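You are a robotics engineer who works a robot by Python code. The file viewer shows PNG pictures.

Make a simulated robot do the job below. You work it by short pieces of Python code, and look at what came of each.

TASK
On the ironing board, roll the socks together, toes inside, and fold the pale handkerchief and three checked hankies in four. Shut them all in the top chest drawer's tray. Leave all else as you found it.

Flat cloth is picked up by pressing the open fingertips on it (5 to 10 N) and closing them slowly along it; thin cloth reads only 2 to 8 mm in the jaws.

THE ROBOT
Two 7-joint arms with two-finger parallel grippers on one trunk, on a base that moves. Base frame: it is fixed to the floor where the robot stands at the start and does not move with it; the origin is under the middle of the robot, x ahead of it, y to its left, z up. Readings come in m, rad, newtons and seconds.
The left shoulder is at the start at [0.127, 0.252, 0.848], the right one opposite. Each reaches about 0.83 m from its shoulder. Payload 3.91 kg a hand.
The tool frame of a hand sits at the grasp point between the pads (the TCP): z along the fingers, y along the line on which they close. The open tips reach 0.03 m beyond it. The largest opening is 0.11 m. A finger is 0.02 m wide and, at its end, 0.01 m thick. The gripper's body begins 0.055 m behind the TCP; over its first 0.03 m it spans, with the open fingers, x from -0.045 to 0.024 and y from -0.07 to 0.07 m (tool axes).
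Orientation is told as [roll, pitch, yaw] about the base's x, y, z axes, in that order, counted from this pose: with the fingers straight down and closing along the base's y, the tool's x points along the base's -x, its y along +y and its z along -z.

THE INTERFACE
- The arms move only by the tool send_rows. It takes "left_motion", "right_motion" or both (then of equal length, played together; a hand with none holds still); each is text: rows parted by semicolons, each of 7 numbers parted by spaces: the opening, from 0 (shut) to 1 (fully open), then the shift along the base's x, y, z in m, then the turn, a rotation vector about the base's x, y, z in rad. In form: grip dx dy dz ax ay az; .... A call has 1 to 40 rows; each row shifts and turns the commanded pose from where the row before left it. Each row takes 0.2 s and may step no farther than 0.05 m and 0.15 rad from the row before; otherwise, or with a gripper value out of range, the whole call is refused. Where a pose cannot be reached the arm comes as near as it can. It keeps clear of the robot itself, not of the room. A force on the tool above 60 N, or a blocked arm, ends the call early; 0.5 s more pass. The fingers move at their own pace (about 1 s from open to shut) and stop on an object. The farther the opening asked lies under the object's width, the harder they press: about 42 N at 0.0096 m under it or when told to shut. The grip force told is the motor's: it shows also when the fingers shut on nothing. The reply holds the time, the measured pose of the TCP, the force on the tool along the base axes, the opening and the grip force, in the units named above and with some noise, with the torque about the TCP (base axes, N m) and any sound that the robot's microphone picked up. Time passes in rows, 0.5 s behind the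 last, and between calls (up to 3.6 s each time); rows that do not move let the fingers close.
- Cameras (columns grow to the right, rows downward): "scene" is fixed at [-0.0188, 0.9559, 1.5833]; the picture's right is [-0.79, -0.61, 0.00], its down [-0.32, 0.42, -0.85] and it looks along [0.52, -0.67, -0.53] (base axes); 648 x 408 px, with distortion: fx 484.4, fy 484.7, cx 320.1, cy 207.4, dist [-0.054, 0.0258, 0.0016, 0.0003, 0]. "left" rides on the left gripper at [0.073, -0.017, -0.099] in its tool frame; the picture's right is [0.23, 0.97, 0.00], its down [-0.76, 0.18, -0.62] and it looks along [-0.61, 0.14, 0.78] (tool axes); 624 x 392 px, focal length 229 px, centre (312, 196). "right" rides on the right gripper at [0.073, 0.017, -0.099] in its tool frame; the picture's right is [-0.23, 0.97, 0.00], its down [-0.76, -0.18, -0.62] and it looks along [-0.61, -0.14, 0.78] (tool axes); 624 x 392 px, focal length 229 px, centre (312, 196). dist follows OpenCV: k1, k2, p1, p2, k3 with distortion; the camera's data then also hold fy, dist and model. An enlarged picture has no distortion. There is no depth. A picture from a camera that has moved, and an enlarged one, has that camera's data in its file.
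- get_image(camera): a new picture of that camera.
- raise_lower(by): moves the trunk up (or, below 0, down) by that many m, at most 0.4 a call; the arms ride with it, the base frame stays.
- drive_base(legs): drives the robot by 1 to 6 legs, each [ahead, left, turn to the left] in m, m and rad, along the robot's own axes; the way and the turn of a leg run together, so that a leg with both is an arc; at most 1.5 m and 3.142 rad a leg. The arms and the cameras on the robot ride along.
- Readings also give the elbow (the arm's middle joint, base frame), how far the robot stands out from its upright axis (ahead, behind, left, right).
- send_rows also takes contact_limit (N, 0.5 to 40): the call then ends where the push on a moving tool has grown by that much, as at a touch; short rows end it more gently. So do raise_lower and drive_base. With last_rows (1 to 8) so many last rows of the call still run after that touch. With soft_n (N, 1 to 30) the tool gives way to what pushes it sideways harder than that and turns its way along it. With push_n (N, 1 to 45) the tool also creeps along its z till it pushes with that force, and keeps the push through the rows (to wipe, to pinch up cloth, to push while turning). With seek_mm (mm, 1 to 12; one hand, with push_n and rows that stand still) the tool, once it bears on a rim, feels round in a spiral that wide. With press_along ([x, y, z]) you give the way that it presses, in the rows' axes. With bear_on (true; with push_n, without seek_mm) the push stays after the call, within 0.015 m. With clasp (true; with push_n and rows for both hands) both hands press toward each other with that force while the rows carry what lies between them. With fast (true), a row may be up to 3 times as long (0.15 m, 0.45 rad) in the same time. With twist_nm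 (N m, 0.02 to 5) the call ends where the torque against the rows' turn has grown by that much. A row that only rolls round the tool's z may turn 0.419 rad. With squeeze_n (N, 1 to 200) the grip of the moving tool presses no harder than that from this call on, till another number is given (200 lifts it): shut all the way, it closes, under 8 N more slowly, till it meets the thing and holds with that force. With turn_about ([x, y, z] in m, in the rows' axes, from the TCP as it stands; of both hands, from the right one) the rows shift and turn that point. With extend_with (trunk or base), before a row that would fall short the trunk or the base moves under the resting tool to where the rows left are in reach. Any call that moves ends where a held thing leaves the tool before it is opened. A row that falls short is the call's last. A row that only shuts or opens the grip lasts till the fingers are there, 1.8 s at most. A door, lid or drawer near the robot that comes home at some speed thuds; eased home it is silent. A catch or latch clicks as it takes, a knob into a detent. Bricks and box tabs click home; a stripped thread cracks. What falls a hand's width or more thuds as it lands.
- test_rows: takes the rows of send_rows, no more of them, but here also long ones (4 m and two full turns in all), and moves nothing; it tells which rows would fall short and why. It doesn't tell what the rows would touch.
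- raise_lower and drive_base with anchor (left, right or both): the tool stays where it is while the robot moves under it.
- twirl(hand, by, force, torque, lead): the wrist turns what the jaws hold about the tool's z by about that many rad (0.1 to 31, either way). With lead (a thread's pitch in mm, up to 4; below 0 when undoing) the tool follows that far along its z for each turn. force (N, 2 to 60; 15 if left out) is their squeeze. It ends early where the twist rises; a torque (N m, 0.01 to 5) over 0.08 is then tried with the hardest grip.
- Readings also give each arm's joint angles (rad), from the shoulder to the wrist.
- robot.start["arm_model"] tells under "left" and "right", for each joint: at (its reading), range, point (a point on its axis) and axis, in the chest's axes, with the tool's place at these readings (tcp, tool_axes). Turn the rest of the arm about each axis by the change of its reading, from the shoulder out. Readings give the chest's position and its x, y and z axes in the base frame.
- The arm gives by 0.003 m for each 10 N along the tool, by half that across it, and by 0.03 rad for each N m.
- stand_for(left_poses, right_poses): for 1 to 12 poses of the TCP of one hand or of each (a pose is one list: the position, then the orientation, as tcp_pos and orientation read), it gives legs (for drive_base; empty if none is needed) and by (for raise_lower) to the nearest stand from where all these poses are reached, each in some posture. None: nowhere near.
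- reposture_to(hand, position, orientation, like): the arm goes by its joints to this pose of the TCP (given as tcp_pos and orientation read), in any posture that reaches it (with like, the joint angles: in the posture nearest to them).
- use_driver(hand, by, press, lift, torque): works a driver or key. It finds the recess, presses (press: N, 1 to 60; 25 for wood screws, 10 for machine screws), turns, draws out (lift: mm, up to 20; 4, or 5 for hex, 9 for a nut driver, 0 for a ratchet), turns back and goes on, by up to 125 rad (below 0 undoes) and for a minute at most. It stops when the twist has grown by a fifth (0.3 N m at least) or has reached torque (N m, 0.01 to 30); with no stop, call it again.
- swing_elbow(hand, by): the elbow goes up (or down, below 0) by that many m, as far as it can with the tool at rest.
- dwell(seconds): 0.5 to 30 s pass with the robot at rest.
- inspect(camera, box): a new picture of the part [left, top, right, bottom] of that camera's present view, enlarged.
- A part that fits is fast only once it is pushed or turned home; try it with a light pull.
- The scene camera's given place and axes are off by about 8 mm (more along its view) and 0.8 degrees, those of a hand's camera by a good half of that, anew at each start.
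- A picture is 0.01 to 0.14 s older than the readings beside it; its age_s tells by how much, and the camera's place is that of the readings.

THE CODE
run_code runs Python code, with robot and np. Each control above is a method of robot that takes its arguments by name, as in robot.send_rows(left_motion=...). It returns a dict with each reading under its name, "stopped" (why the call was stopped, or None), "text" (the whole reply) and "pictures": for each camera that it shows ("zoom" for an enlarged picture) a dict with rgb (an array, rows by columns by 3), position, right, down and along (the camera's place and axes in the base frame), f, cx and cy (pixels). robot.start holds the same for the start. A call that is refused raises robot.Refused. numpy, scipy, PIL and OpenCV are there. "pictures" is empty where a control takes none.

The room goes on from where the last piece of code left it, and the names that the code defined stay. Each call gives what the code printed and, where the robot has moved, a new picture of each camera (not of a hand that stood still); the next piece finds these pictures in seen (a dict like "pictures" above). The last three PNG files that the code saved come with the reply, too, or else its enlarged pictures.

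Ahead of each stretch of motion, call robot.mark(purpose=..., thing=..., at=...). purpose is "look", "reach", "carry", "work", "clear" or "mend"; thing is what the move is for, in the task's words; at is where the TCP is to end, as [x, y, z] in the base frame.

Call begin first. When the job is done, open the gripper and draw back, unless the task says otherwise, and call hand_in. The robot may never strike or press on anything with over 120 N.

Request:
begin()

```text
The code runs in /workdir/runs/start0.
time_s: 0.0
left_tcp_pos: [0.3287, 0.4098, 0.8265]
left_orientation: [0.005, 0.002, 0.009]
left_ft_force: [0.0, 0.0, 0.0]
left_torque: [0.0, 0.0, 0.0]
left_width: 0.1101
left_gripper_force: 0.1
left_joint angles: [1.339, 2.269, -0.283, 2.339, 2.248, -1.443, 0.429]
left_elbow: [0.039, 0.5119, 1.0381]
right_tcp_pos: [0.4231, 0.0809, 0.9163]
right_orientation: [-0.005, 0.003, 0.004]
right_ft_force: [0.0, 0.0, 0.0]
right_torque: [0.0, 0.0, 0.0]
right_width: 0.1101
right_gripper_force: 0.1
right_joint angles: [2.8, -0.042, -1.269, 1.466, -1.115, 1.873, -1.494]
right_elbow: [0.4202, -0.2091, 1.0039]
trunk travel left (down, up): [-0.116, 0.398]
robot x, y, heading: [-0.0002, -0.0027, 0.005]
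stands out: [0.5, 0.32, 0.59, 0.31]
chest position: [0.1127, 0.0001, 0.8619]
chest axes: [[0.7196, 0.0, -0.6944], [0.0, 1.0, 0.0], [0.6944, 0.0, 0.7196]]
at 0 s; pictures: scene, right, left
```

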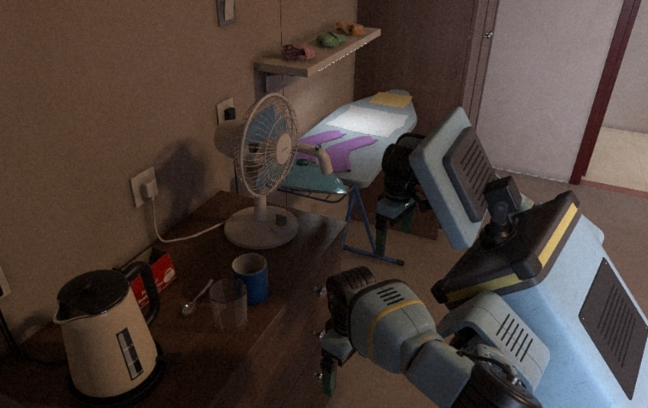

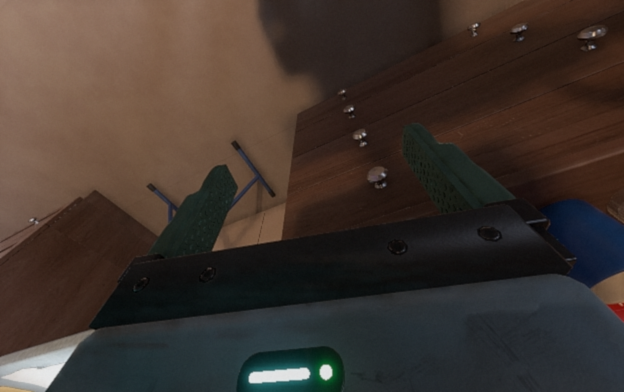

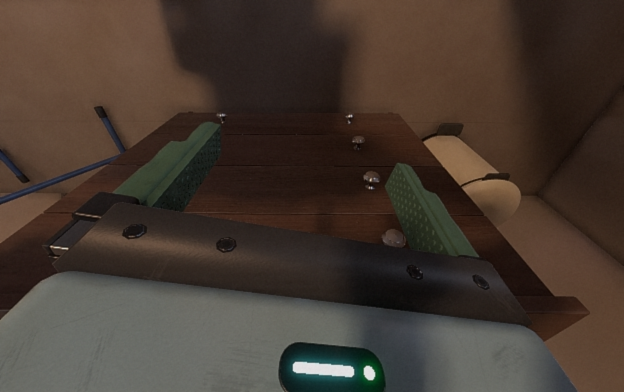

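```python
print(robot.start.keys())
print(robot.start['text'])
print(robot.start['arm_model'])
for k,v in robot.start['pictures'].items():
    print(k,{a:(b if a!='rgb' else b.shape) for a,b in v.items()})
from PIL import Image
r=robot.inspect(camera='scene',box=[270,70,440,200])
print(r['text'])
r=robot.inspect(camera='scene',box=[250,0,400,100])
r=robot.inspect(camera='scene',box=[200,180,440,408])
```

```text
dict_keys(['stopped', 'text', 'time_s', 'left_tcp_pos', 'left_orientation', 'left_ft_force', 'left_torque', 'left_width', 'left_gripper_force', 'left_joint angles', 'left_elbow', 'right_tcp_pos', 'right_orientation', 'right_ft_force', 'right_torque', 'right_width', 'right_gripper_force', 'right_joint angles', 'right_elbow', 'trunk travel left (down, up)', 'robot x, y, heading', 'stands out', 'chest position', 'chest axes', 'pictures', 'arm_model'])
time_s: 0.0
left_tcp_pos: [0.3287, 0.4098, 0.8265]
left_orientation: [0.005, 0.002, 0.009]
left_ft_force: [0.0, 0.0, 0.0]
left_torque: [0.0, 0.0, 0.0]
left_width: 0.1101
left_gripper_force: 0.1
left_joint angles: [1.339, 2.269, -0.283, 2.339, 2.248, -1.443, 0.429]
left_elbow: [0.039, 0.5119, 1.0381]
right_tcp_pos: [0.4231, 0.0809, 0.9163]
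right_orientation: [-0.005, 0.003, 0.004]
right_ft_force: [0.0, 0.0, 0.0]
right_torque: [0.0, 0.0, 0.0]
right_width: 0.1101
right_gripper_force: 0.1
right_joint angles: [2.8, -0.042, -1.269, 1.466, -1.115, 1.873, -1.494]
right_elbow: [0.4202, -0.2091, 1.0039]
trunk travel left (down, up): [-0.116, 0.398]
robot x, y, heading: [-0.0002, -0.0027, 0.005]
stands out: [0.5, 0.32, 0.59, 0.31]
chest position: [0.1127, 0.0001, 0.8619]
chest axes: [[0.7196, 0.0, -0.6944], [0.0, 1.0, 0.0], [0.6944, 0.0, 0.7196]]
{'left': {'at': [1.33919, 2.26806, -0.28239, 2.33909, 2.24729, -1.44304, 0.42953], 'range': [[-1.15192, 2.96706], [-0.40143, 2.56563], [-2.56563, 2.56563], [0.03491, 2.51327], [-2.86234, 2.86234], [-2.00713, 2.00713], [-3.00197, 3.00197]], 'point': [[0.02, 0.182, 0.0], [0.02, 0.252, 0.0], [-0.0424, 0.3285, 0.0147], [-0.1752, 0.5125, 0.0756], [-0.1068, 0.493, 0.1498], [0.0483, 0.4086, 0.2615], [0.0865, 0.409, 0.2219]], 'axis': [[0.0, -1.0, 0.0], [0.2295, 0.0, 0.9733], [0.625, -0.7666, -0.1474], [0.6526, 0.6167, -0.4401], [-0.7423, 0.404, -0.5345], [-0.2902, -0.9129, -0.2871], [-0.6937, -0.006, 0.7203]], 'slides': [False, False, False, False, False, False, False], 'tcp': [0.1801, 0.4098, 0.1246], 'tool_axes': [[-0.7202, -0.0092, -0.6937], [-0.0108, 0.9999, -0.0021], [0.6937, 0.006, -0.7203]]}, 'right': {'at': [2.79968, -0.04241, -1.26851, 1.4666, -1.11561, 1.87309, -1.49418], 'range': [[-1.15192, 2.96706], [-0.40143, 2.56563], [-2.56563, 2.56563], [0.03491, 2.51327], [-2.86234, 2.86234], [-2.00713, 2.00713], [-3.00197, 3.00197]], 'point': [[0.02, -0.182, 0.0], [0.02, -0.252, 0.0], [0.0535, -0.2478, 0.094], [0.1227, -0.2092, 0.3151], [0.1083, -0.1173, 0.3586], [0.0545, 0.0818, 0.3919], [0.0925, 0.0816, 0.3522]], 'axis': [[0.0, -1.0, 0.0], [0.9421, 0.0, -0.3354], [0.3351, 0.0425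, 0.9412], [-0.8951, -0.2974, 0.3321], [-0.2576, 0.953, 0.1592], [-0.7203, -0.0796, -0.6891], [0.6915, -0.0048, -0.7223]], 'slides': [False, False, False, False, False, False, False], 'tcp': [0.1858, 0.0809, 0.2546], 'tool_axes': [[-0.7224, -0.003, -0.6915], [0.0011, 1.0, -0.0056], [0.6915, -0.0048, -0.7223]]}}
scene {'position': array([-0.0188,  0.9559,  1.5833]), 'right': array([-0.7938, -0.6082,  0.    ]), 'down': array([-0.3218,  0.42  , -0.8485]), 'along': array([ 0.5161, -0.6735, -0.5291]), 'f': 484.4, 'cx': 320.1, 'cy': 207.4, 'fy': 484.7, 'dist': array([-0.054 ,  0.0258,  0.0016,  0.0003,  0.    ]), 'model': 'radial', 'age_s': 0.017, 'rgb': (408, 648, 3)}
right {'position': array([0.3499, 0.0983, 1.0154]), 'right': array([ 0.224 ,  0.9745, -0.0062]), 'down': array([ 0.7653, -0.172 ,  0.6203]), 'along': array([ 0.6034, -0.1437, -0.7844]), 'f': 229.0, 'cx': 312.0, 'cy': 196.0, 'age_s': 0.04, 'rgb': (392, 624, 3)}
left {'position': array([0.256 , 0.392 , 0.9248]), 'right': array([-0.2362,  0.9717,  0.0059]), 'down': array([0.7612, 0.1813, 0.6228]), 'along': array([ 0.6041,  0.1515, -0.7824]), 'f': 229.0, 'cx': 312.0, 'cy': 196.0, 'age_s': 0.045, 'rgb': (392, 624, 3)}
3.13 times; it has an f, cx and cy of its own
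at 0 s; pictures: 002_zoom.png, 003_zoom.png, 004_zoom.png
```

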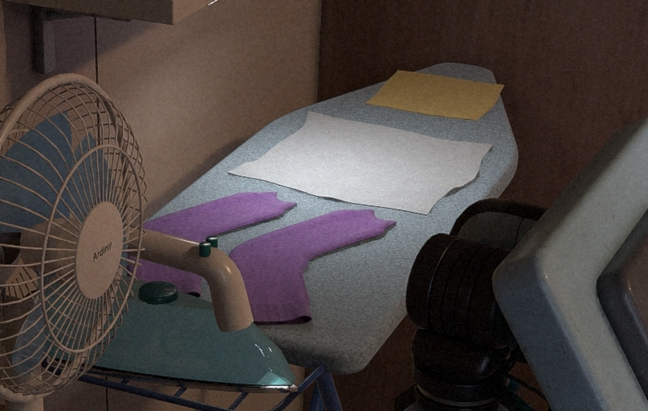

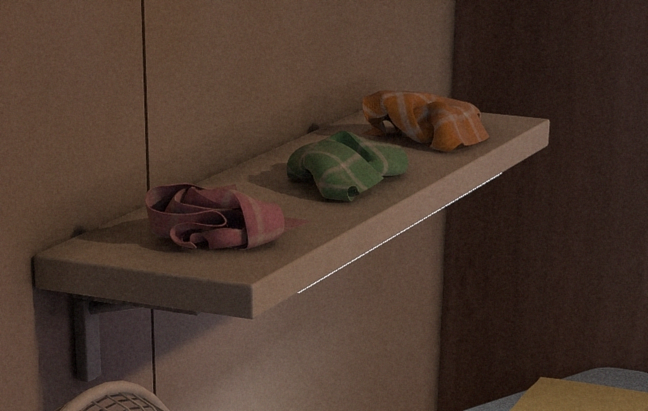

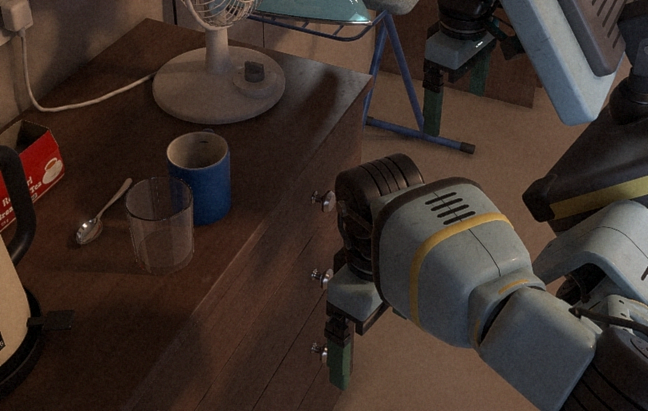

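```python
import cv2, json
from PIL import Image
def zoom(cam, box, n=4, name=None, gamma=0.7):
    acc=None
    for i in range(n):
        p=robot.inspect(camera=cam,box=list(box))['pictures']['zoom']
        acc=p['rgb'].astype(float) if acc is None else acc+p['rgb']
    q=dict(p); q['rgb']=(acc/n)
    if name: save(q['rgb'],name,gamma)
    return q
def save(a,name,gamma=0.7,scale=1):
    a=np.clip((np.asarray(a,float)/255)**gamma*255,0,255).astype(np.uint8)
    if scale!=1: a=cv2.resize(a,None,fx=scale,fy=scale,interpolation=cv2.INTER_CUBIC)
    Image.fromarray(a).save(name)
def pic(cam,n=4):
    acc=None
    for i in range(n):
        r=robot.get_image(camera=cam)
        p=r['pictures'][cam]
        acc=p['rgb'].astype(float) if acc is None else acc+p['rgb']
    q=dict(p); q['rgb']=(acc/n); return q
def ray(p,u,v):
    f=p['f']; fy=p.get('fy',f)
    x=(u-p['cx'])/f; y=(v-p['cy'])/fy
    if 'dist' in p and p['dist'] is not None and np.any(p['dist']):
        K=np.array([[f,0,p['cx']],[0,fy,p['cy']],[0,0,1]])
        x,y=cv2.undistortPoints(np.array([[[u,v]]],float),K,np.array(p['dist']))[0,0]
    d=np.array(p['along'])+x*np.array(p['right'])+y*np.array(p['down'])
    return np.array(p['position']),d/np.linalg.norm(d)
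def onz(p,u,v,z):
    o,d=ray(p,u,v); return o+d*(z-o[2])/d[2]
def onplane(p,u,v,ax,val):
    o,d=ray(p,u,v); return o+d*(val-o[ax])/d[ax]
def tri(*obs):
    A=np.zeros((3,3));b=np.zeros(3);rs=[]
    for p,u,v in obs:
        o,d=ray(p,u,v);M=np.eye(3)-np.outer(d,d);A+=M;b+=M@o;rs.append((o,M))
    x=np.linalg.solve(A,b)
    return x,[round(float(np.linalg.norm(M@(x-o))),4) for o,M in rs]
def proj(p,X):
    X=np.asarray(X,float)-p['position']
    z=X@p['along'];x=X@p['right']/z;y=X@p['down']/z
    if 'dist' in p and p['dist'] is not None:
        k1,k2,p1,p2,k3=p['dist'];r2=x*x+y*y;s=1+k1*r2+k2*r2*r2+k3*r2**3
        x,y=x*s+2*p1*x*y+p2*(r2+2*x*x),y*s+p1*(r2+2*y*y)+2*p2*x*y
    return np.stack([p['cx']+p['f']*x,p['cy']+p.get('fy',p['f'])*y],-1)
np.set_printoptions(precision=4,suppress=True)
S0=pic('scene',8);L0=pic('left',8);R0=pic('right',8)
save(S0['rgb'],'s0.png',0.6,2);save(L0['rgb'],'l0.png',0.6,2);save(R0['rgb'],'r0.png',0.6,2)
```

```text
at 0 s; pictures: s0.png, l0.png, r0.png
```

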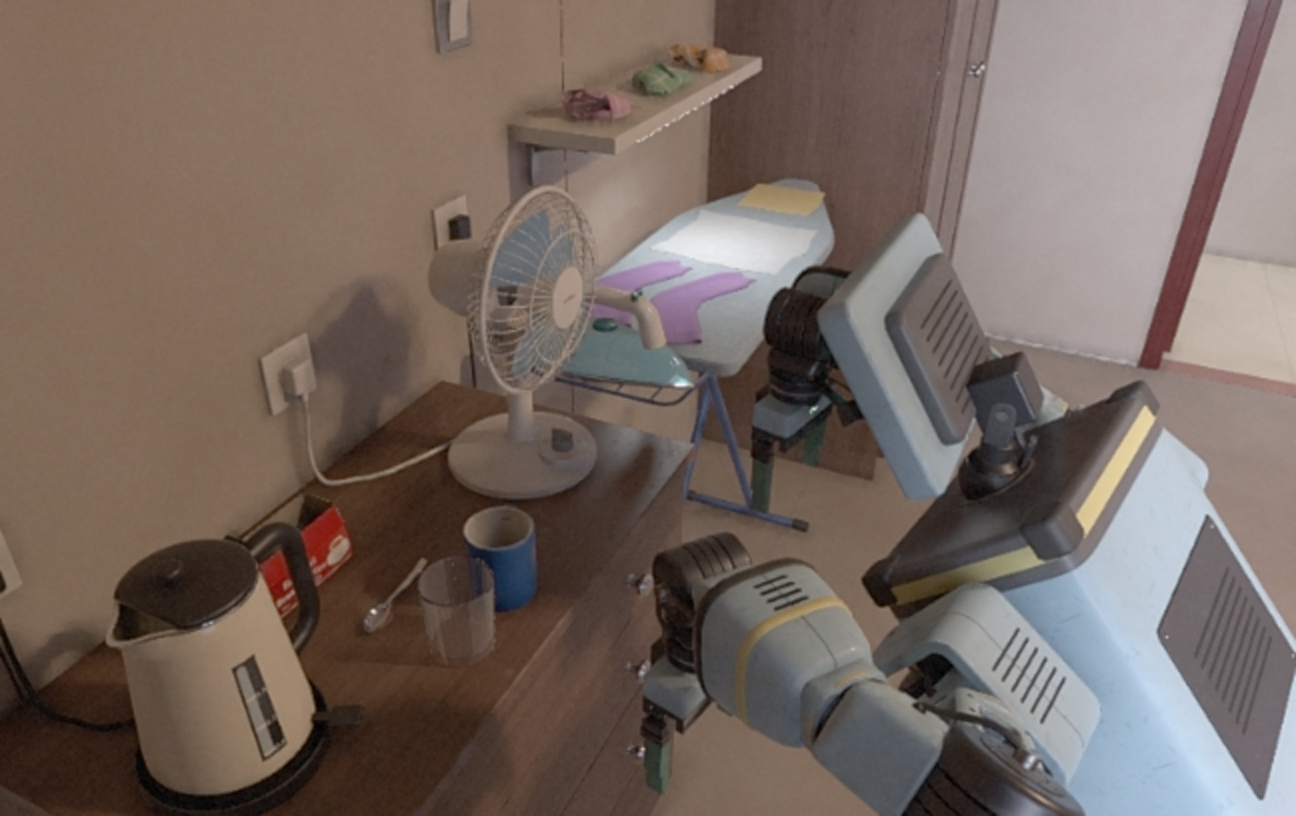

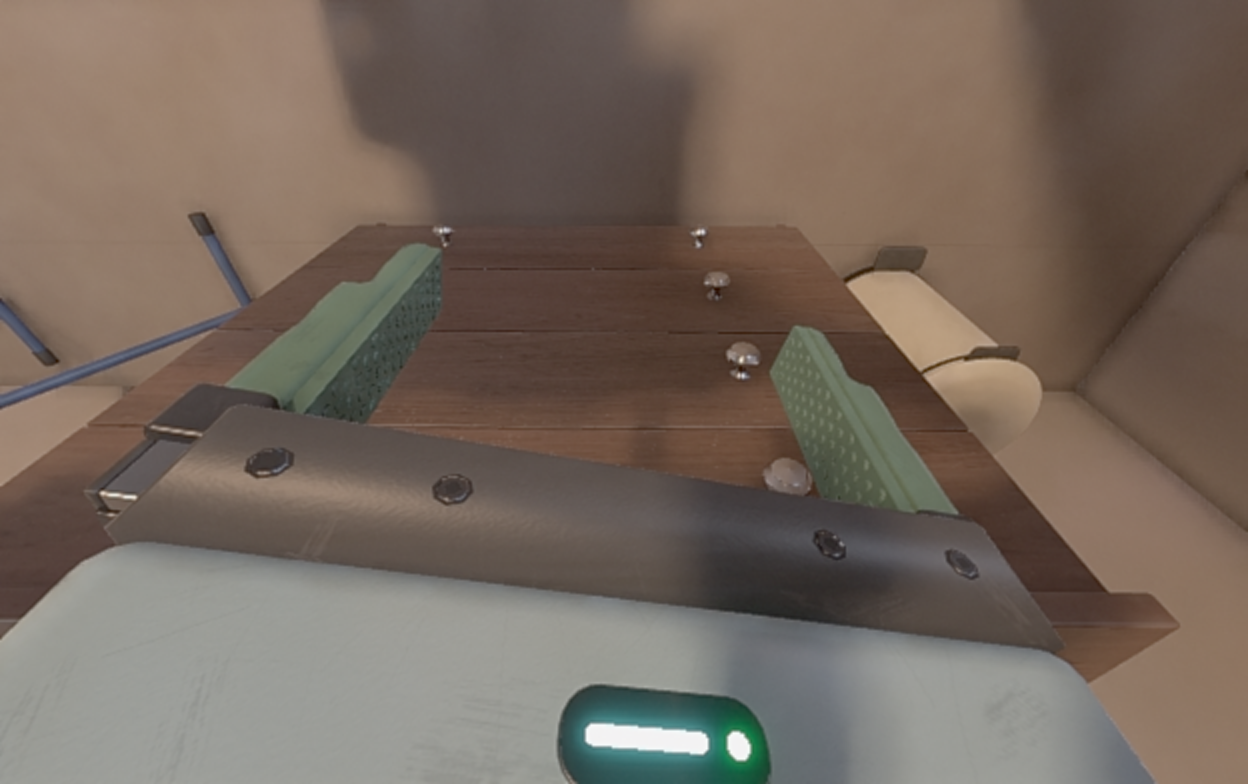

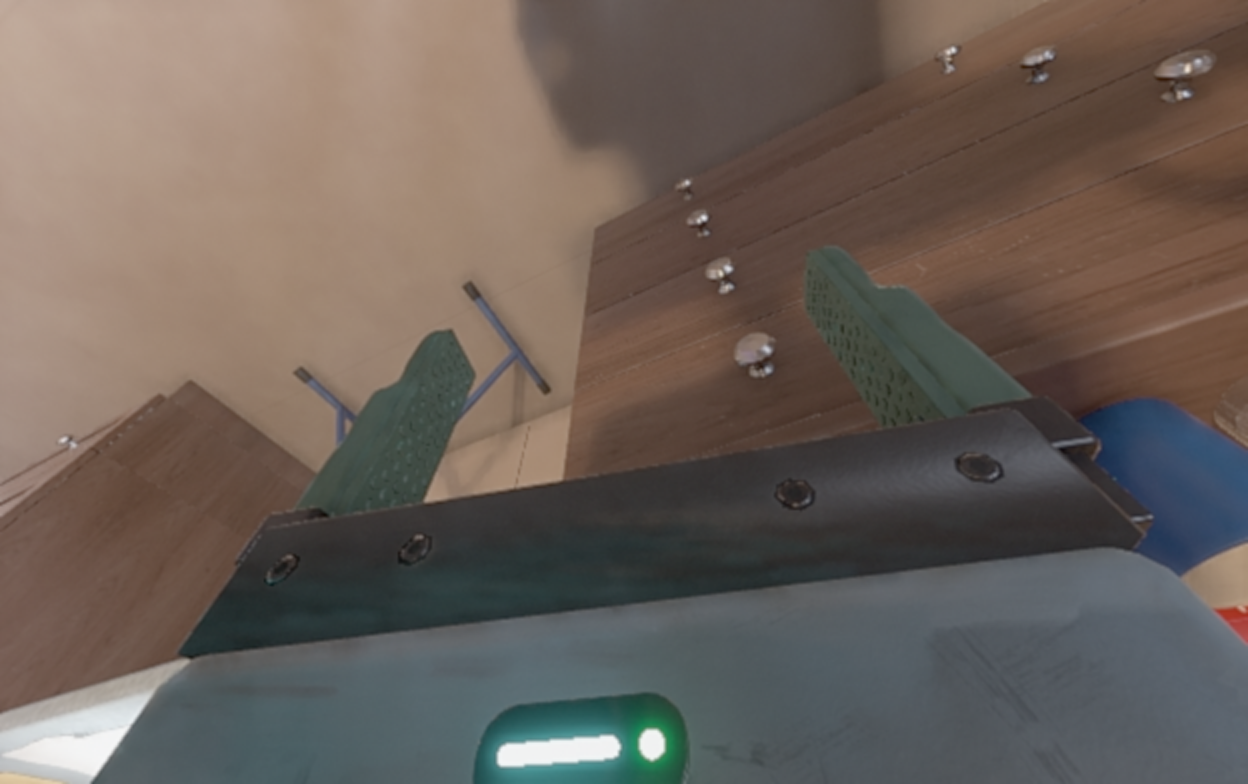

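```python
def h(p,u,v,s=2): return (p,(u+0.5)/s-0.5,(v+0.5)/s-0.5)
print('knob hi1',tri(h(L0,698,234),h(R0,948,53)))
print('knob hi2',tri(h(L0,716,280),h(R0,1038,58)))
print('knob hi3',tri(h(L0,742,354),h(R0,1184,66)))
print('knob lo1',tri(h(L0,443,232),h(R0,684,185)))
print('knob lo4',tri(h(S0,634,582),h(R0,755,349)))
print('knob lo3',tri(h(S0,634,668),h(R0,720,268)))
print('knob lo2',tri(h(S0,632,750),h(R0,698,219)))
print('chest bottom lo',tri(h(L0,360,226),h(R0,596,229)))
print('foot',tri(h(L0,196,215),h(R0,467,286),h(S0,806,526)))
for n,(p,u,v) in dict(foot=h(S0,806,528),footR=h(R0,467,286),footRb=h(R0,547,391),foot2=h(R0,297,371),ward=h(R0,191,381),wardS=h(S0,872,478),wallR=h(R0,525,425),wallL=h(L0,1078,390),chestL=h(L0,797,228)).items():
    print(n,onz(p,u,v,0))
for z in (0.8,0.85,0.9,0.95):
    print(z,'chest top corners',onz(*h(S0,694,444),z),onz(*h(S0,441,381),z), 'L corner',onz(*h(L0,1178,626),z))
for z in (0.75,0.8,0.85,0.9):
    print(z,'board',onz(*h(S0,730,374),z),onz(*h(S0,800,181),z),onz(*h(S0,832,235),z),onz(*h(S0,690,208),z))
```

```text
knob hi1 (array([0.4961, 0.5877, 0.1137]), [0.0066, 0.0066])
knob hi2 (array([0.4922, 0.5852, 0.3176]), [0.0044, 0.0044])
knob hi3 (array([0.4889, 0.5798, 0.512 ]), [0.0045, 0.0045])
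knob lo1 (array([0.5954, 0.1519, 0.1208]), [0.0061, 0.0061])
knob lo4 (array([0.5971, 0.1591, 0.6776]), [0.0078, 0.0078])
knob lo3 (array([0.5961, 0.1566, 0.508 ]), [0.0102, 0.0102])
knob lo2 (array([0.6004, 0.1541, 0.3193]), [0.0117, 0.0117])
chest bottom lo (array([ 0.6745, -0.0442, -0.0003]), [0.0054, 0.0054])
foot (array([ 0.462 , -0.0108,  0.6461]), [0.1402, 0.0617, 0.0815])
foot [ 0.8461 -0.8813  0.    ]
footR [ 0.7317 -0.3826  0.    ]
footRb [ 1.0778 -0.3     0.    ]
foot2 [ 0.8611 -0.9464  0.    ]
ward [ 0.8258 -1.2593  0.    ]
wardS [ 0.8086 -1.1909  0.    ]
wallR [ 1.1867 -0.4068  0.    ]
wallL [0.69   1.7113 0.    ]
chestL [0.4787 0.8087 0.    ]
0.8 chest top corners [ 0.6354 -0.0257  0.8   ] [1.067  0.0725 0.8   ] L corner [0.4487 0.7787 0.8   ]
0.85 chest top corners [0.5937 0.0369 0.85  ] [0.9976 0.1288 0.85  ] L corner [0.3715 0.6238 0.85  ]
0.9 chest top corners [0.5519 0.0996 0.9   ] [0.9283 0.1852 0.9   ] L corner [0.2943 0.4688 0.9   ]
0.95 chest top corners [0.5102 0.1623 0.95  ] [0.859  0.2416 0.95  ] L corner [0.2171 0.3139 0.95  ]
0.75 board [ 0.7531 -0.3078  0.75  ] [ 1.1766 -1.3055  0.75  ] [ 0.9232 -1.0067  0.75  ] [ 1.2891 -0.9525  0.75  ]
0.8 board [ 0.7068 -0.232   0.8   ] [ 1.1049 -1.1698  0.8   ] [ 0.8667 -0.889   0.8   ] [ 1.2107 -0.838   0.8   ]
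0.85 board [ 0.6605 -0.1562  0.85  ] [ 1.0332 -1.0341  0.85  ] [ 0.8102 -0.7712  0.85  ] [ 1.1322 -0.7235  0.85  ]
0.9 board [ 0.6142 -0.0803  0.9   ] [ 0.9615 -0.8984  0.9   ] [ 0.7537 -0.6534  0.9   ] [ 1.0537 -0.6089  0.9   ]
at 0 s; pictures: none, as the robot has not moved
```

```python
Zs=zoom('scene',[285,120,393,188],6,'z1.png',0.7)
Zh=zoom('scene',[320,80,428,148],6,'z2.png',1.0)
Zk=zoom('scene',[272,5,380,73],6,'z3.png',0.6)
for n,z,g in (('z1.png',Zs,.7),('z2.png',Zh,1),('z3.png',Zk,.6)): save(z['rgb'],n,g,2)
print(Zs['rgb'].shape,Zs['f'])
```

```text
(411, 648, 3) 2898.0
at 0 s; pictures: z1.png, z2.png, z3.png
```

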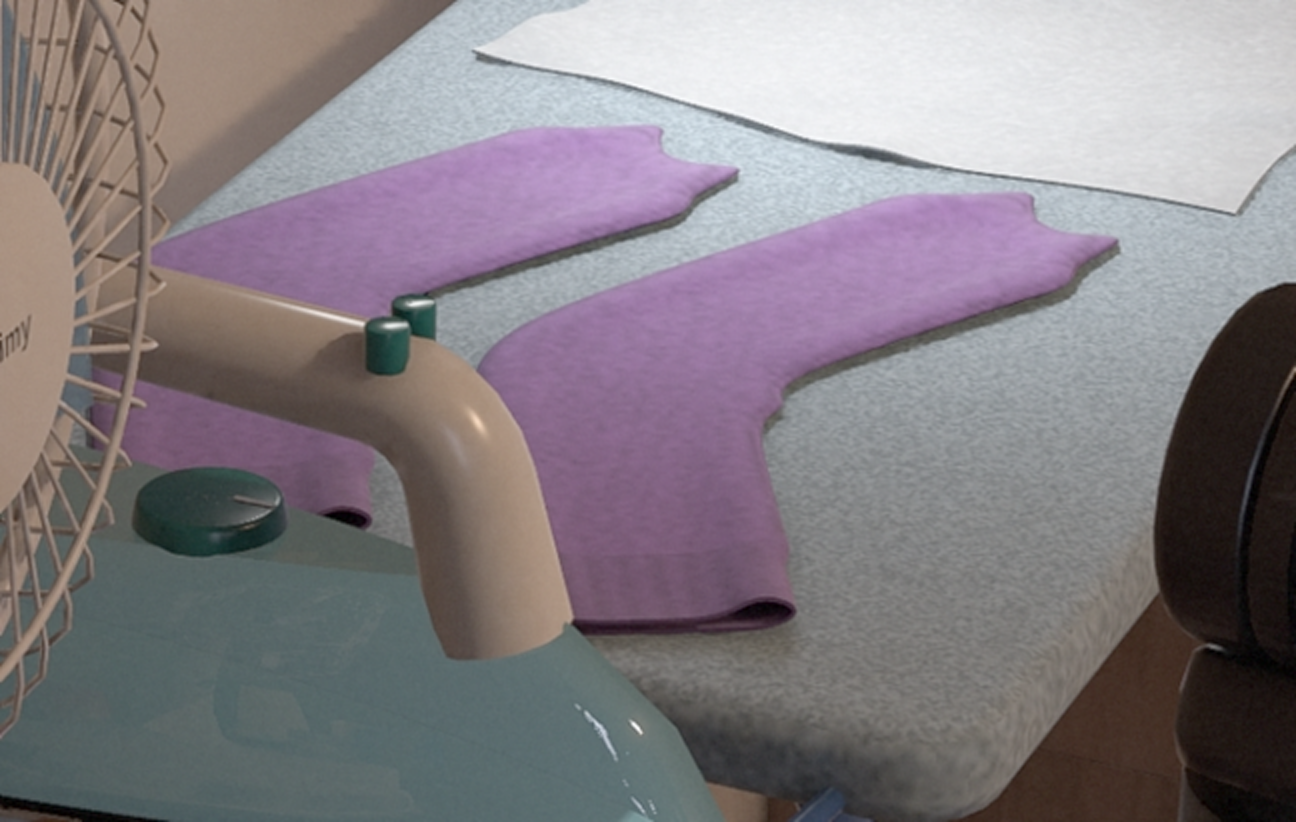

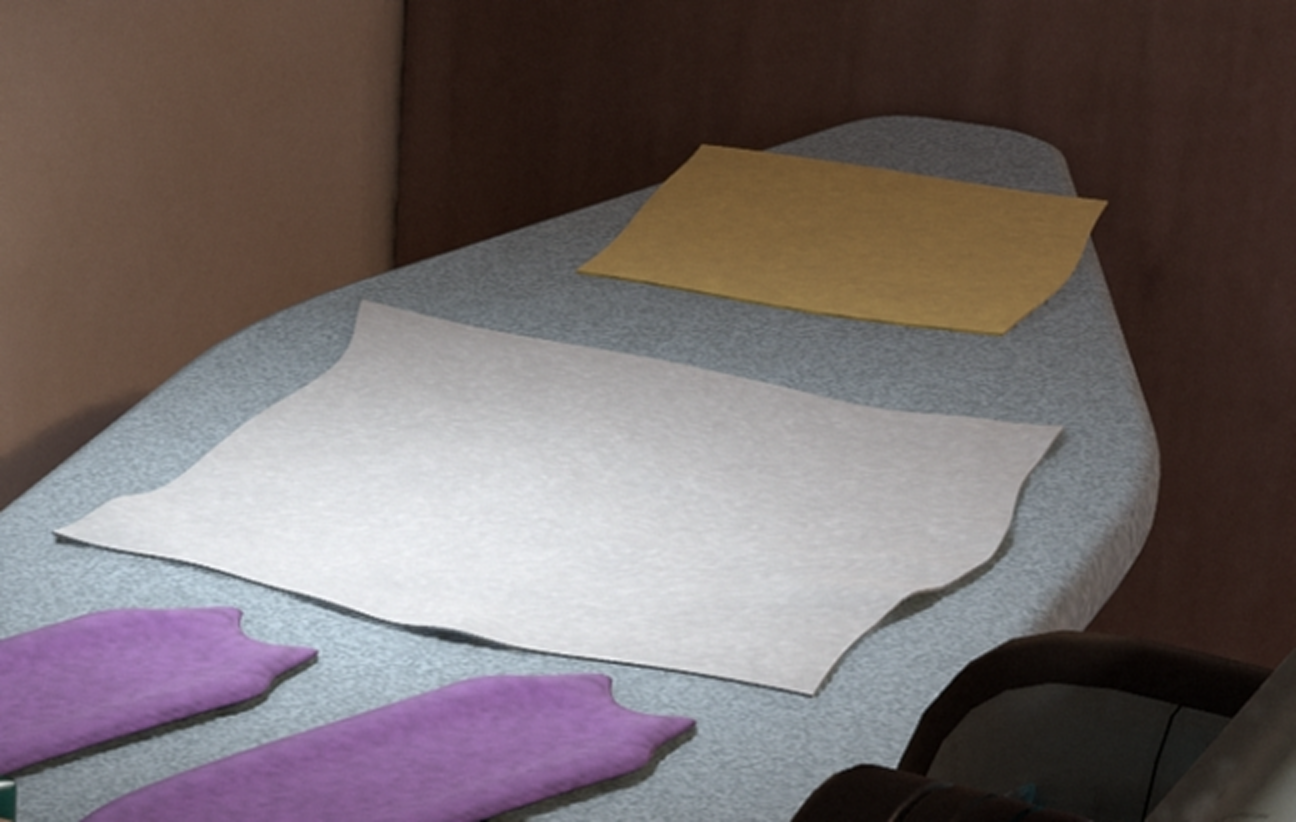

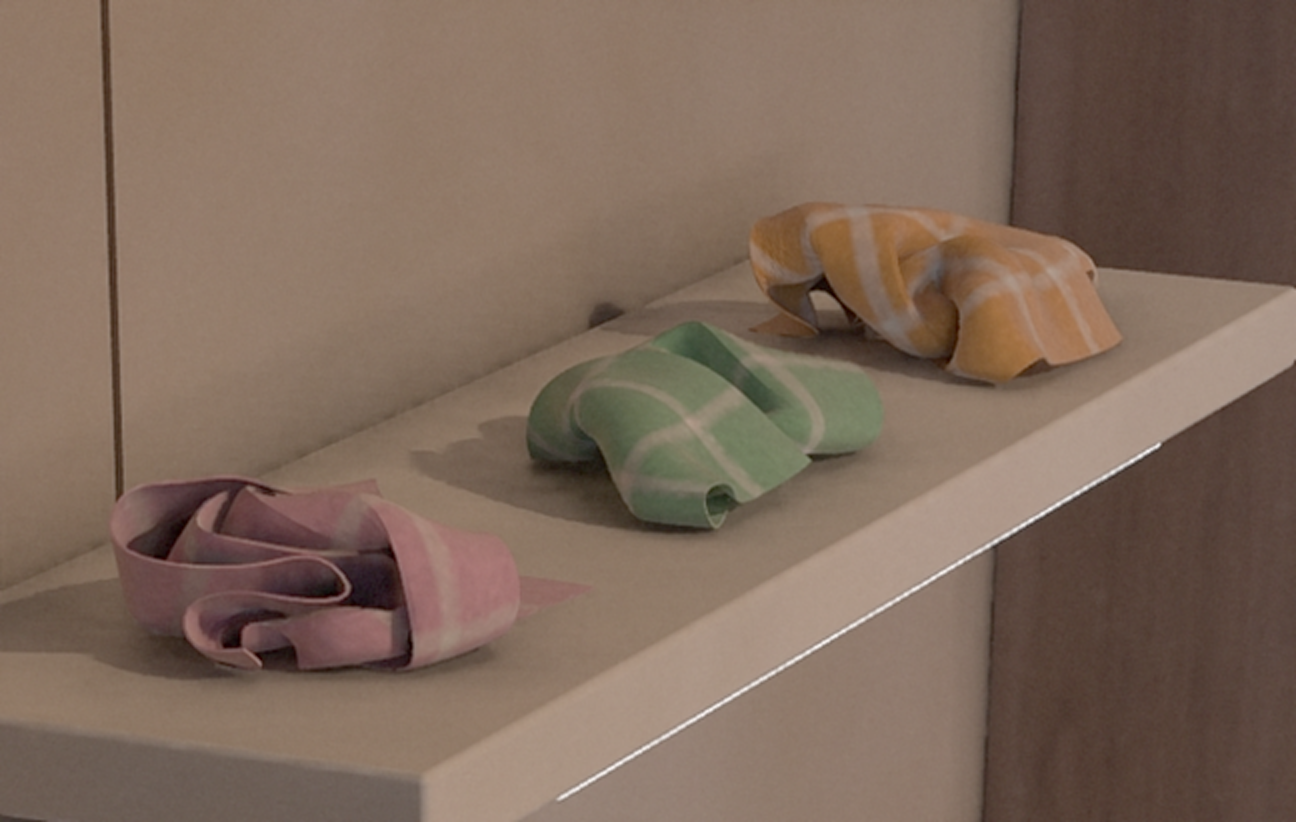

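```python
Rz=zoom('right',[0,310,130,392],6,None)
save(Rz['rgb'],'z1.png',1,2)
TH=np.radians(13.0)
EA=np.array([np.cos(TH),np.sin(TH),0]);EB=np.array([-np.sin(TH),np.cos(TH),0]);EZ=np.array([0,0,1.])
RM=np.stack([EA,EB,EZ],1)
def W(a,b=None,z=None):
    v=np.array(a,float) if b is None else np.array([a,b,z],float)
    return v@RM.T
def Rm(X): return np.asarray(X,float)@RM
def plan(p,z,ar=(0.55,1.1),br=(-1.4,-0.2),res=0.001,gamma=0.7,name=None,grid=0.05,marks=()):
    # picture: up = +a (towards the wall), left = +b
    A=np.arange(ar[1],ar[0],-res);B=np.arange(br[1],br[0],-res)
    BB,AA=np.meshgrid(B,A)
    X=W(np.stack([AA,BB,np.full_like(AA,z)],-1))
    uv=proj(p,X).astype(np.float32)
    behind=((X-p['position'])@p['along'])<=0
    uv[behind]=-10
    im=cv2.remap(np.asarray(p['rgb'],np.float32),uv[...,0],uv[...,1],cv2.INTER_CUBIC)
    im=np.clip((np.clip(im,0,255)/255)**gamma*255,0,255).astype(np.uint8).copy()
    if grid:
        ov=im.copy()
        for a in np.arange(np.ceil(ar[0]/grid)*grid,ar[1],grid):
            y=int(round((ar[1]-a)/res));cv2.line(ov,(0,y),(im.shape[1],y),(255,255,0),1)
        for b in np.arange(np.ceil(br[0]/grid)*grid,br[1],grid):
            x=int(round((br[1]-b)/res));cv2.line(ov,(x,0),(x,im.shape[0]),(255,255,0),1)
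        im=cv2.addWeighted(ov,0.3,im,0.7,0)
        for a in np.arange(np.ceil(ar[0]/grid)*grid,ar[1],grid):
            y=int(round((ar[1]-a)/res));cv2.putText(im,'%.2f'%a,(2,y-2),0,0.4,(255,255,0),1)
        for b in np.arange(np.ceil(br[0]/grid)*grid,br[1],grid):
            x=int(round((br[1]-b)/res));cv2.putText(im,'%.2f'%b,(x+1,12),0,0.36,(255,255,0),1)
    for m in marks:
        cv2.drawMarker(im,(int(round((br[1]-m[1])/res)),int(round((ar[1]-m[0])/res))),(255,0,0),cv2.MARKER_CROSS,10,1)
    if name: Image.fromarray(im).save(name)
    return im
Zb=zoom('scene',[270,75,440,195],6)
plan(Zb,0.82,name='p1.png');
```

```text
at 0 s; pictures: z1.png, p1.png
```

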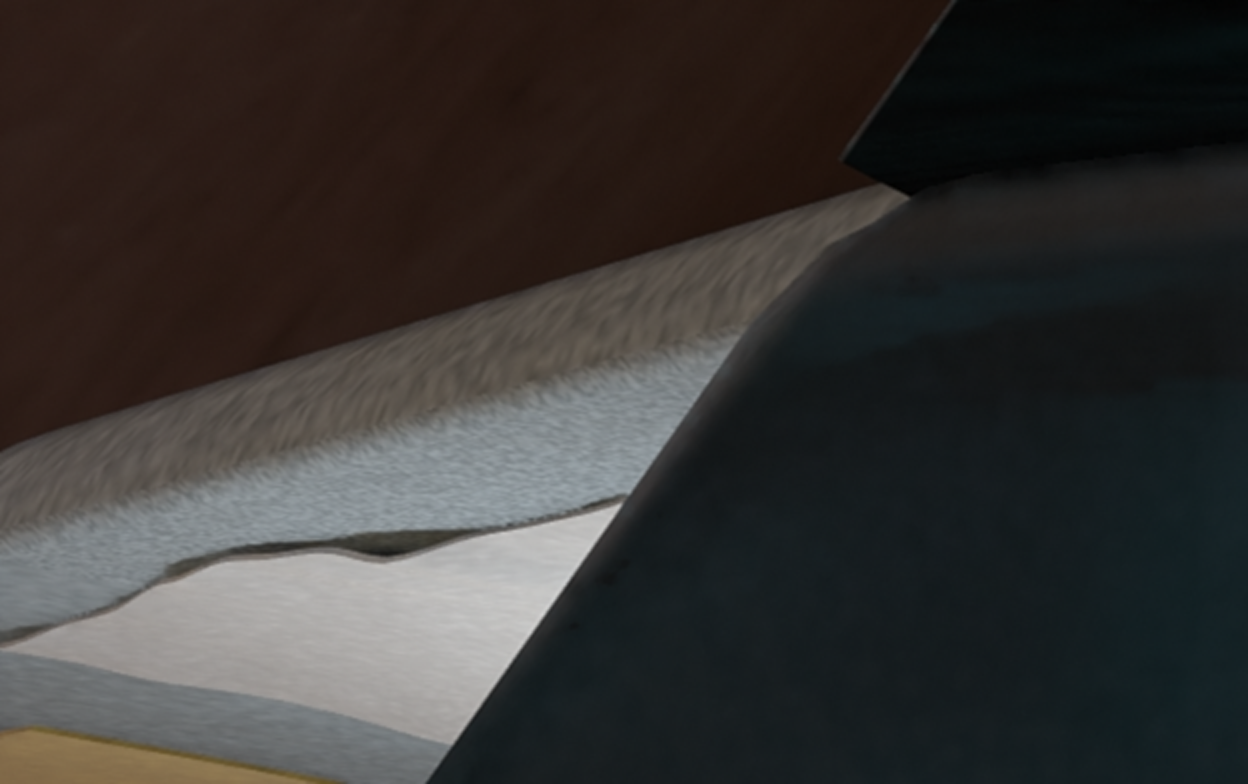

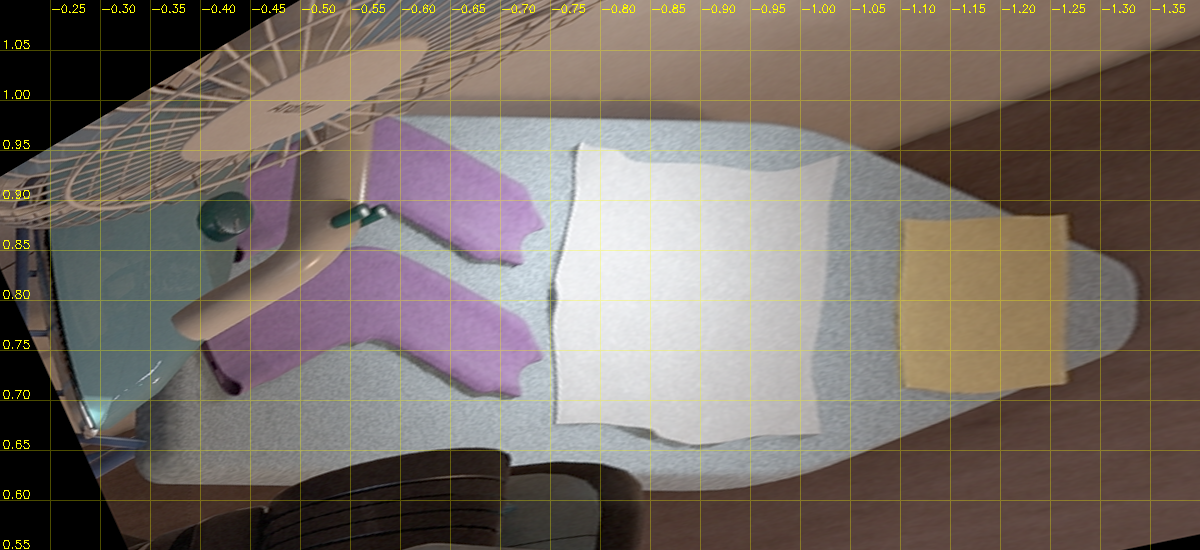

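```python
X,e=tri(h(Rz,30,730),h(Zh,1003,334));print(Rm(X),e)
X,e=tri(h(Rz,-15,650),h(Zh,1062,428));print(Rm(X),e)
# shelf: back edge on wall
for wa in (1.03,1.05,1.07):
    o,d=ray(*h(S0,510,126)); o=Rm(o);d=Rm(d); P=o+d*(wa-o[0])/d[0]; z=P[2]
    print(wa,P,[Rm(onz(*h(Zk,u,v),z)) for u,v in ((425,772),(1294,288),(320,620),(700,470),(930,340))])
# chest top back corner
for z in (0.77,0.78,0.79,0.8): print(z,Rm(onz(*h(S0,441,381),z)),Rm(onz(*h(S0,694,444),z)),Rm(onz(*h(L0,1178,626),z)))
```

```text
[ 0.6776 -0.9788  0.8678] [0.0035, 0.0035]
[ 0.6334 -0.8972  0.8688] [0.0037, 0.0037]
1.03 [ 1.03   -0.3907  1.1611] [array([ 0.8463, -0.3964,  1.1611]), array([ 0.8279, -1.0496,  1.1611]), array([ 0.9383, -0.5191,  1.1611]), array([ 0.9108, -0.7242,  1.1611]), array([ 0.9127, -0.9217,  1.1611])]
1.05 [ 1.05   -0.4225  1.151 ] [array([ 0.8619, -0.4284,  1.151 ]), array([ 0.843 , -1.0972,  1.151 ]), array([ 0.9561, -0.554 ,  1.151 ]), array([ 0.9279, -0.7641,  1.151 ]), array([ 0.9299, -0.9662,  1.151 ])]
1.07 [ 1.07   -0.4543  1.1408] [array([ 0.8775, -0.4604,  1.1408]), array([ 0.8582, -1.1449,  1.1408]), array([ 0.9739, -0.5889,  1.1408]), array([ 0.9451, -0.8039,  1.1408]), array([ 0.947 , -1.0108,  1.1408])]
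0.77 [ 1.0888 -0.2117  0.77  ] [ 0.6293 -0.2103  0.77  ] [0.6784 0.7379 0.77  ]
0.78 [ 1.0778 -0.1976  0.78  ] [ 0.624  -0.1962  0.78  ] [0.6564 0.7112 0.78  ]
0.79 [ 1.0669 -0.1835  0.79  ] [ 0.6187 -0.1821  0.79  ] [0.6344 0.6845 0.79  ]
0.8 [ 1.0559 -0.1694  0.8   ] [ 0.6134 -0.168   0.8   ] [0.6123 0.6578 0.8   ]
at 0 s; pictures: none, as the robot has not moved
```

```python
Z1=zoom('scene',[350,120,480,265],4);save(Z1['rgb'],'z1.png',0.5,2)
Z2=zoom('scene',[295,255,440,405],4);save(Z2['rgb'],'z2.png',0.5,2)
Z3=zoom('scene',[200,70,380,270],4);save(Z3['rgb'],'z3.png',0.6,2)
print(Z1['rgb'].shape,Z1['f'])
from scipy.spatial.transform import Rotation as Rot
AM=robot.start['arm_model']
def fk_chest(side,q):
    m=AM[side];R=np.eye(3);t=np.zeros(3);pts=[];axs=[]
    for i in range(7):
        p=R@np.array(m['point'][i])+t;ax=R@np.array(m['axis'][i]);ax/=np.linalg.norm(ax)
        pts.append(p);axs.append(ax)
        Ri=Rot.from_rotvec(ax*(q[i]-m['at'][i])).as_matrix()
        R=Ri@R;t=Ri@(t-p)+p
    return R@np.array(m['tcp'])+t,R@np.array(m['tool_axes']).T,np.array(pts),np.array(axs)
for s in ('left','right'):
    p,R,pts,axs=fk_chest(s,np.zeros(7));print(s,p,'\n',R,'\n',pts,'\n',axs)
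```

```text
(411, 648, 3) 1363.1
left [ 0.02    0.2521 -0.8301] 
 [[-1.     -0.0002  0.0001]
 [-0.0002  1.     -0.0001]
 [-0.0001 -0.0001 -1.    ]] 
 [[ 0.02    0.182   0.    ]
 [ 0.02    0.252   0.    ]
 [ 0.02    0.252  -0.0998]
 [ 0.05    0.252  -0.3328]
 [ 0.02    0.2521 -0.4312]
 [ 0.02    0.2521 -0.6401]
 [ 0.02    0.2522 -0.6951]] 
 [[ 0.     -1.      0.    ]
 [ 1.      0.      0.    ]
 [-0.0001 -0.      1.    ]
 [ 0.0001 -1.     -0.    ]
 [-0.      0.      1.    ]
 [ 0.     -1.      0.0001]
 [-0.0001  0.0001  1.    ]]
right [ 0.0198 -0.252  -0.8299] 
 [[-1.     -0.0001 -0.0001]
 [-0.      1.      0.    ]
 [ 0.0002  0.     -1.    ]] 
 [[ 0.02   -0.182   0.    ]
 [ 0.02   -0.252   0.    ]
 [ 0.02   -0.252  -0.0999]
 [ 0.05   -0.252  -0.3328]
 [ 0.02   -0.252  -0.431 ]
 [ 0.02   -0.252  -0.6399]
 [ 0.0199 -0.252  -0.6949]] 
 [[ 0.     -1.      0.    ]
 [-1.      0.      0.0001]
 [-0.0001  0.0001 -1.    ]
 [ 0.     -1.     -0.0001]
 [-0.0001  0.0001 -1.    ]
 [ 0.0001 -1.     -0.    ]
 [-0.0001  0.     -1.    ]]
at 0 s; pictures: z1.png, z2.png, z3.png
```

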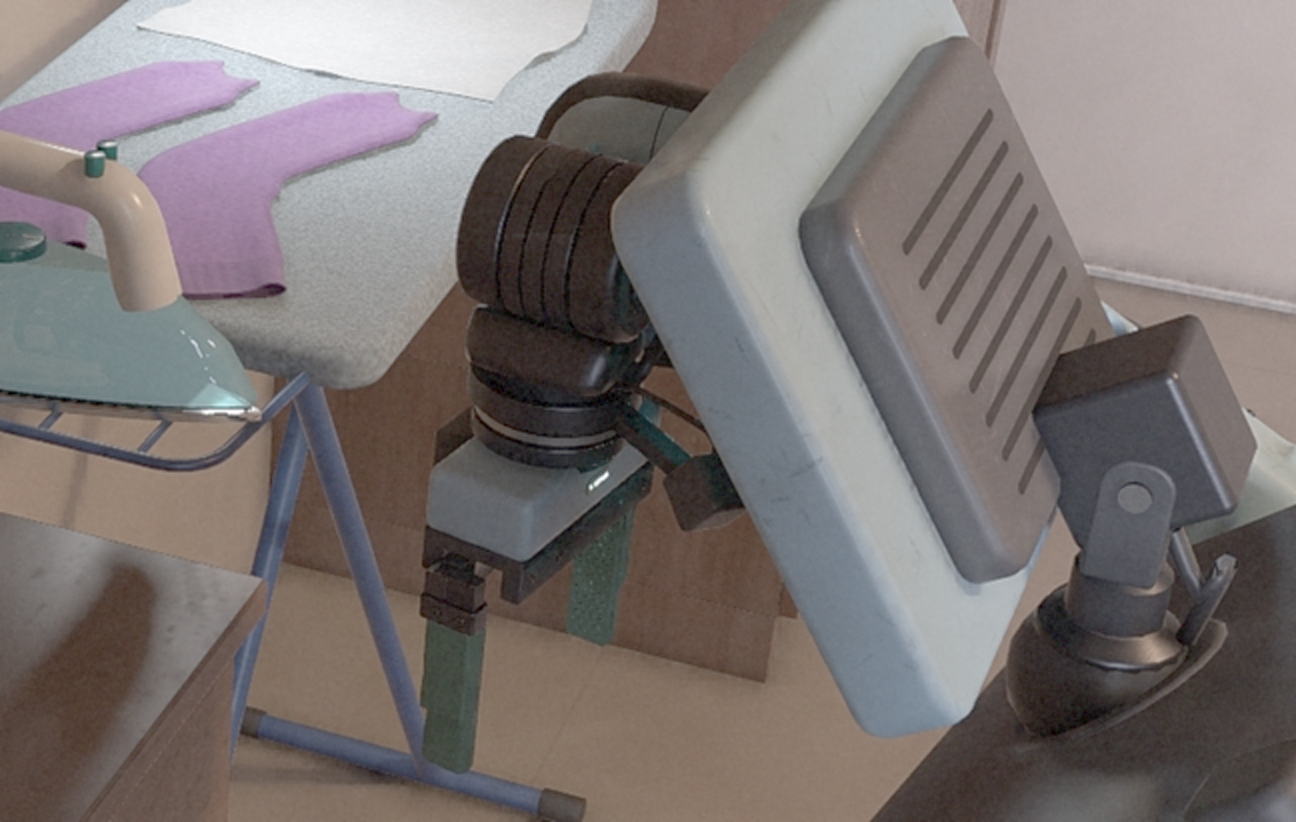

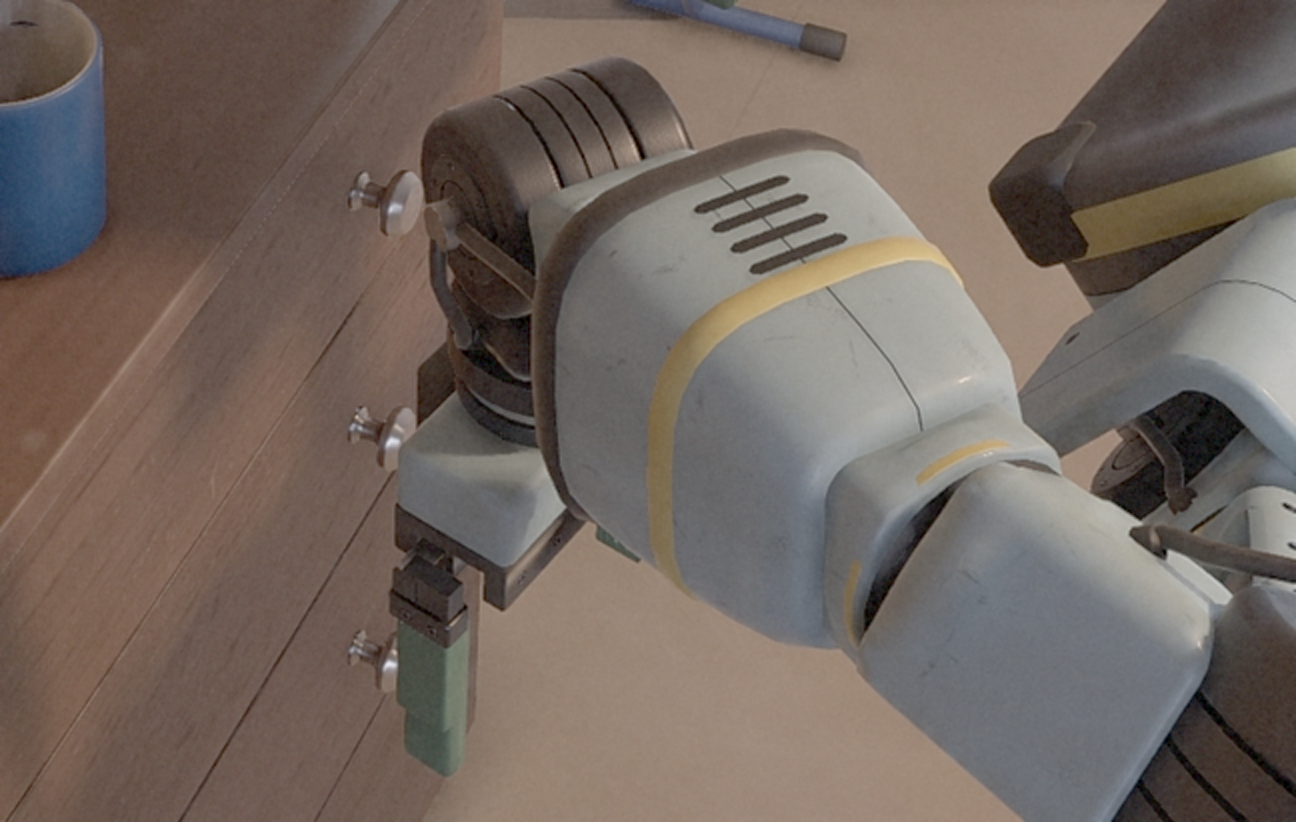

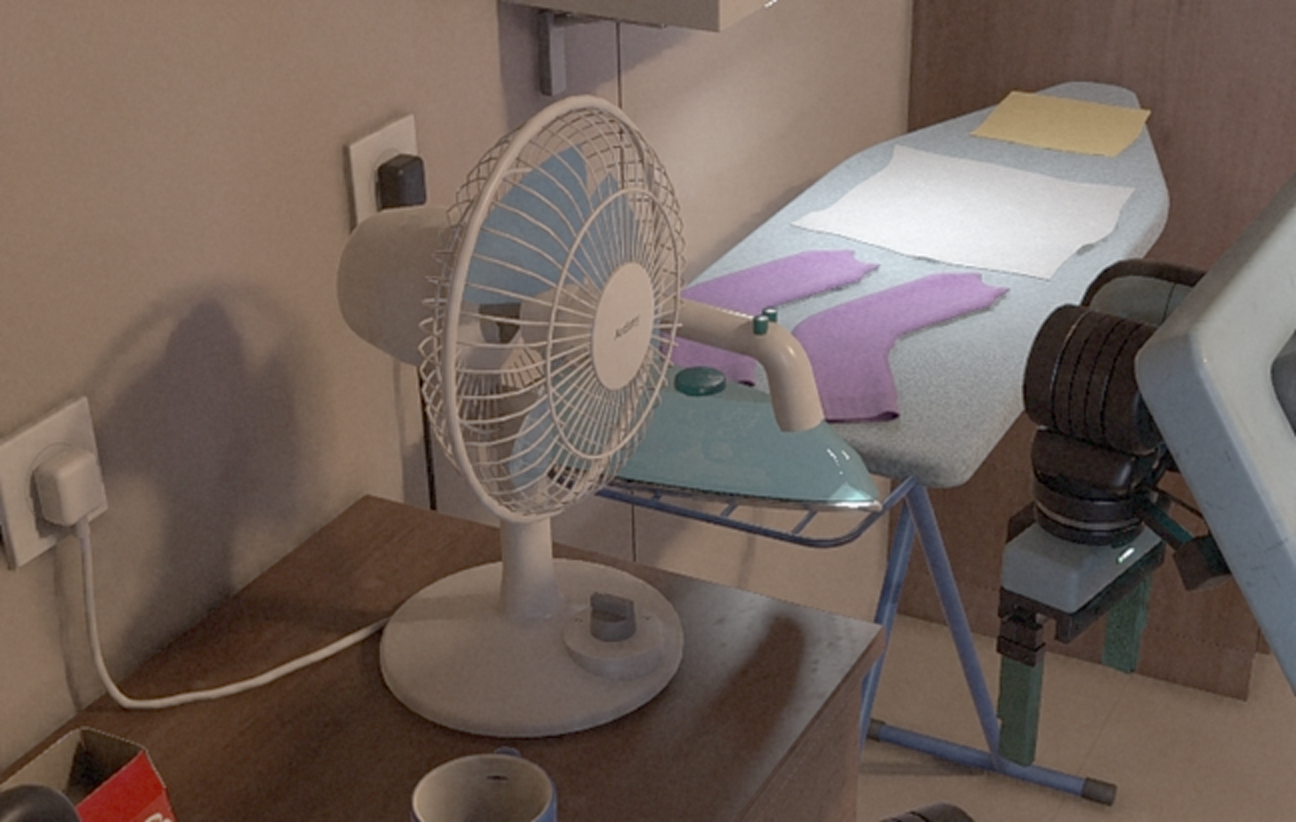

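```python
R0m=np.diag([-1.,1,-1])
def rpy2R(o): return Rot.from_euler('xyz',o).as_matrix()@R0m
def R2rpy(R): return Rot.from_matrix(R@R0m).as_euler('xyz')
def Rz_(t): return Rot.from_rotvec([0,0,t]).as_matrix()
def ori(yaw=0,tilt=0,tdir=0):
    """room-frame tool orientation (deg): yaw about vertical (0: jaws close along b, camera on -a side);
    then fingers leaned by tilt so that they point toward the direction tdir (0=+a, 90=+b)"""
    d=np.array([np.cos(np.radians(tdir)),np.sin(np.radians(tdir)),0]);ax=np.cross([0,0,-1.],d)
    return RM@Rot.from_rotvec(ax*np.radians(tilt)).as_matrix()@Rz_(np.radians(yaw))@R0m
def pose(p,R): return [float(x) for x in list(W(p))+list(R2rpy(R))]
LP=[pose((0.68,-0.6,0.88),ori()),pose((0.95,-0.6,0.88),ori(0,20)),pose((0.7,-0.6,1.2),ori())]
RP=[pose((0.68,-0.95,0.88),ori()),pose((0.95,-0.95,0.88),ori(0,20)),pose((0.92,-0.75,1.19),ori(0,30))]
r=robot.stand_for(left_poses=LP,right_poses=RP);print(r['text'])
r=robot.stand_for(left_poses=[pose((0.61,0.021,0.69),ori(0,45)),pose((0.35,0.021,0.69),ori(0,45))]);print(r['text'])
r=robot.stand_for(right_poses=[pose((0.61,0.021,0.69),ori(0,45)),pose((0.35,0.021,0.69),ori(0,45))]);print(r['text'])
Zn=zoom('scene',[290,265,350,320],4);Rn=zoom('right',[345,150,410,200],4)
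save(Zn['rgb'],'z1.png',.6);save(Rn['rgb'],'z2.png',.6)
Ln=zoom('left',[360,200,430,260],4);save(Ln['rgb'],'z3.png',.6)
```

```text
legs: [[0.45, -0.6, 0.0], [0.0, 0.0, 0.262]]
by: 0.3
legs: []
by: 0.2
legs: [[0.0, 0.075, 0.0]]
by: 0.1
at 0 s; pictures: scene, z1.png, z2.png, z3.png
```

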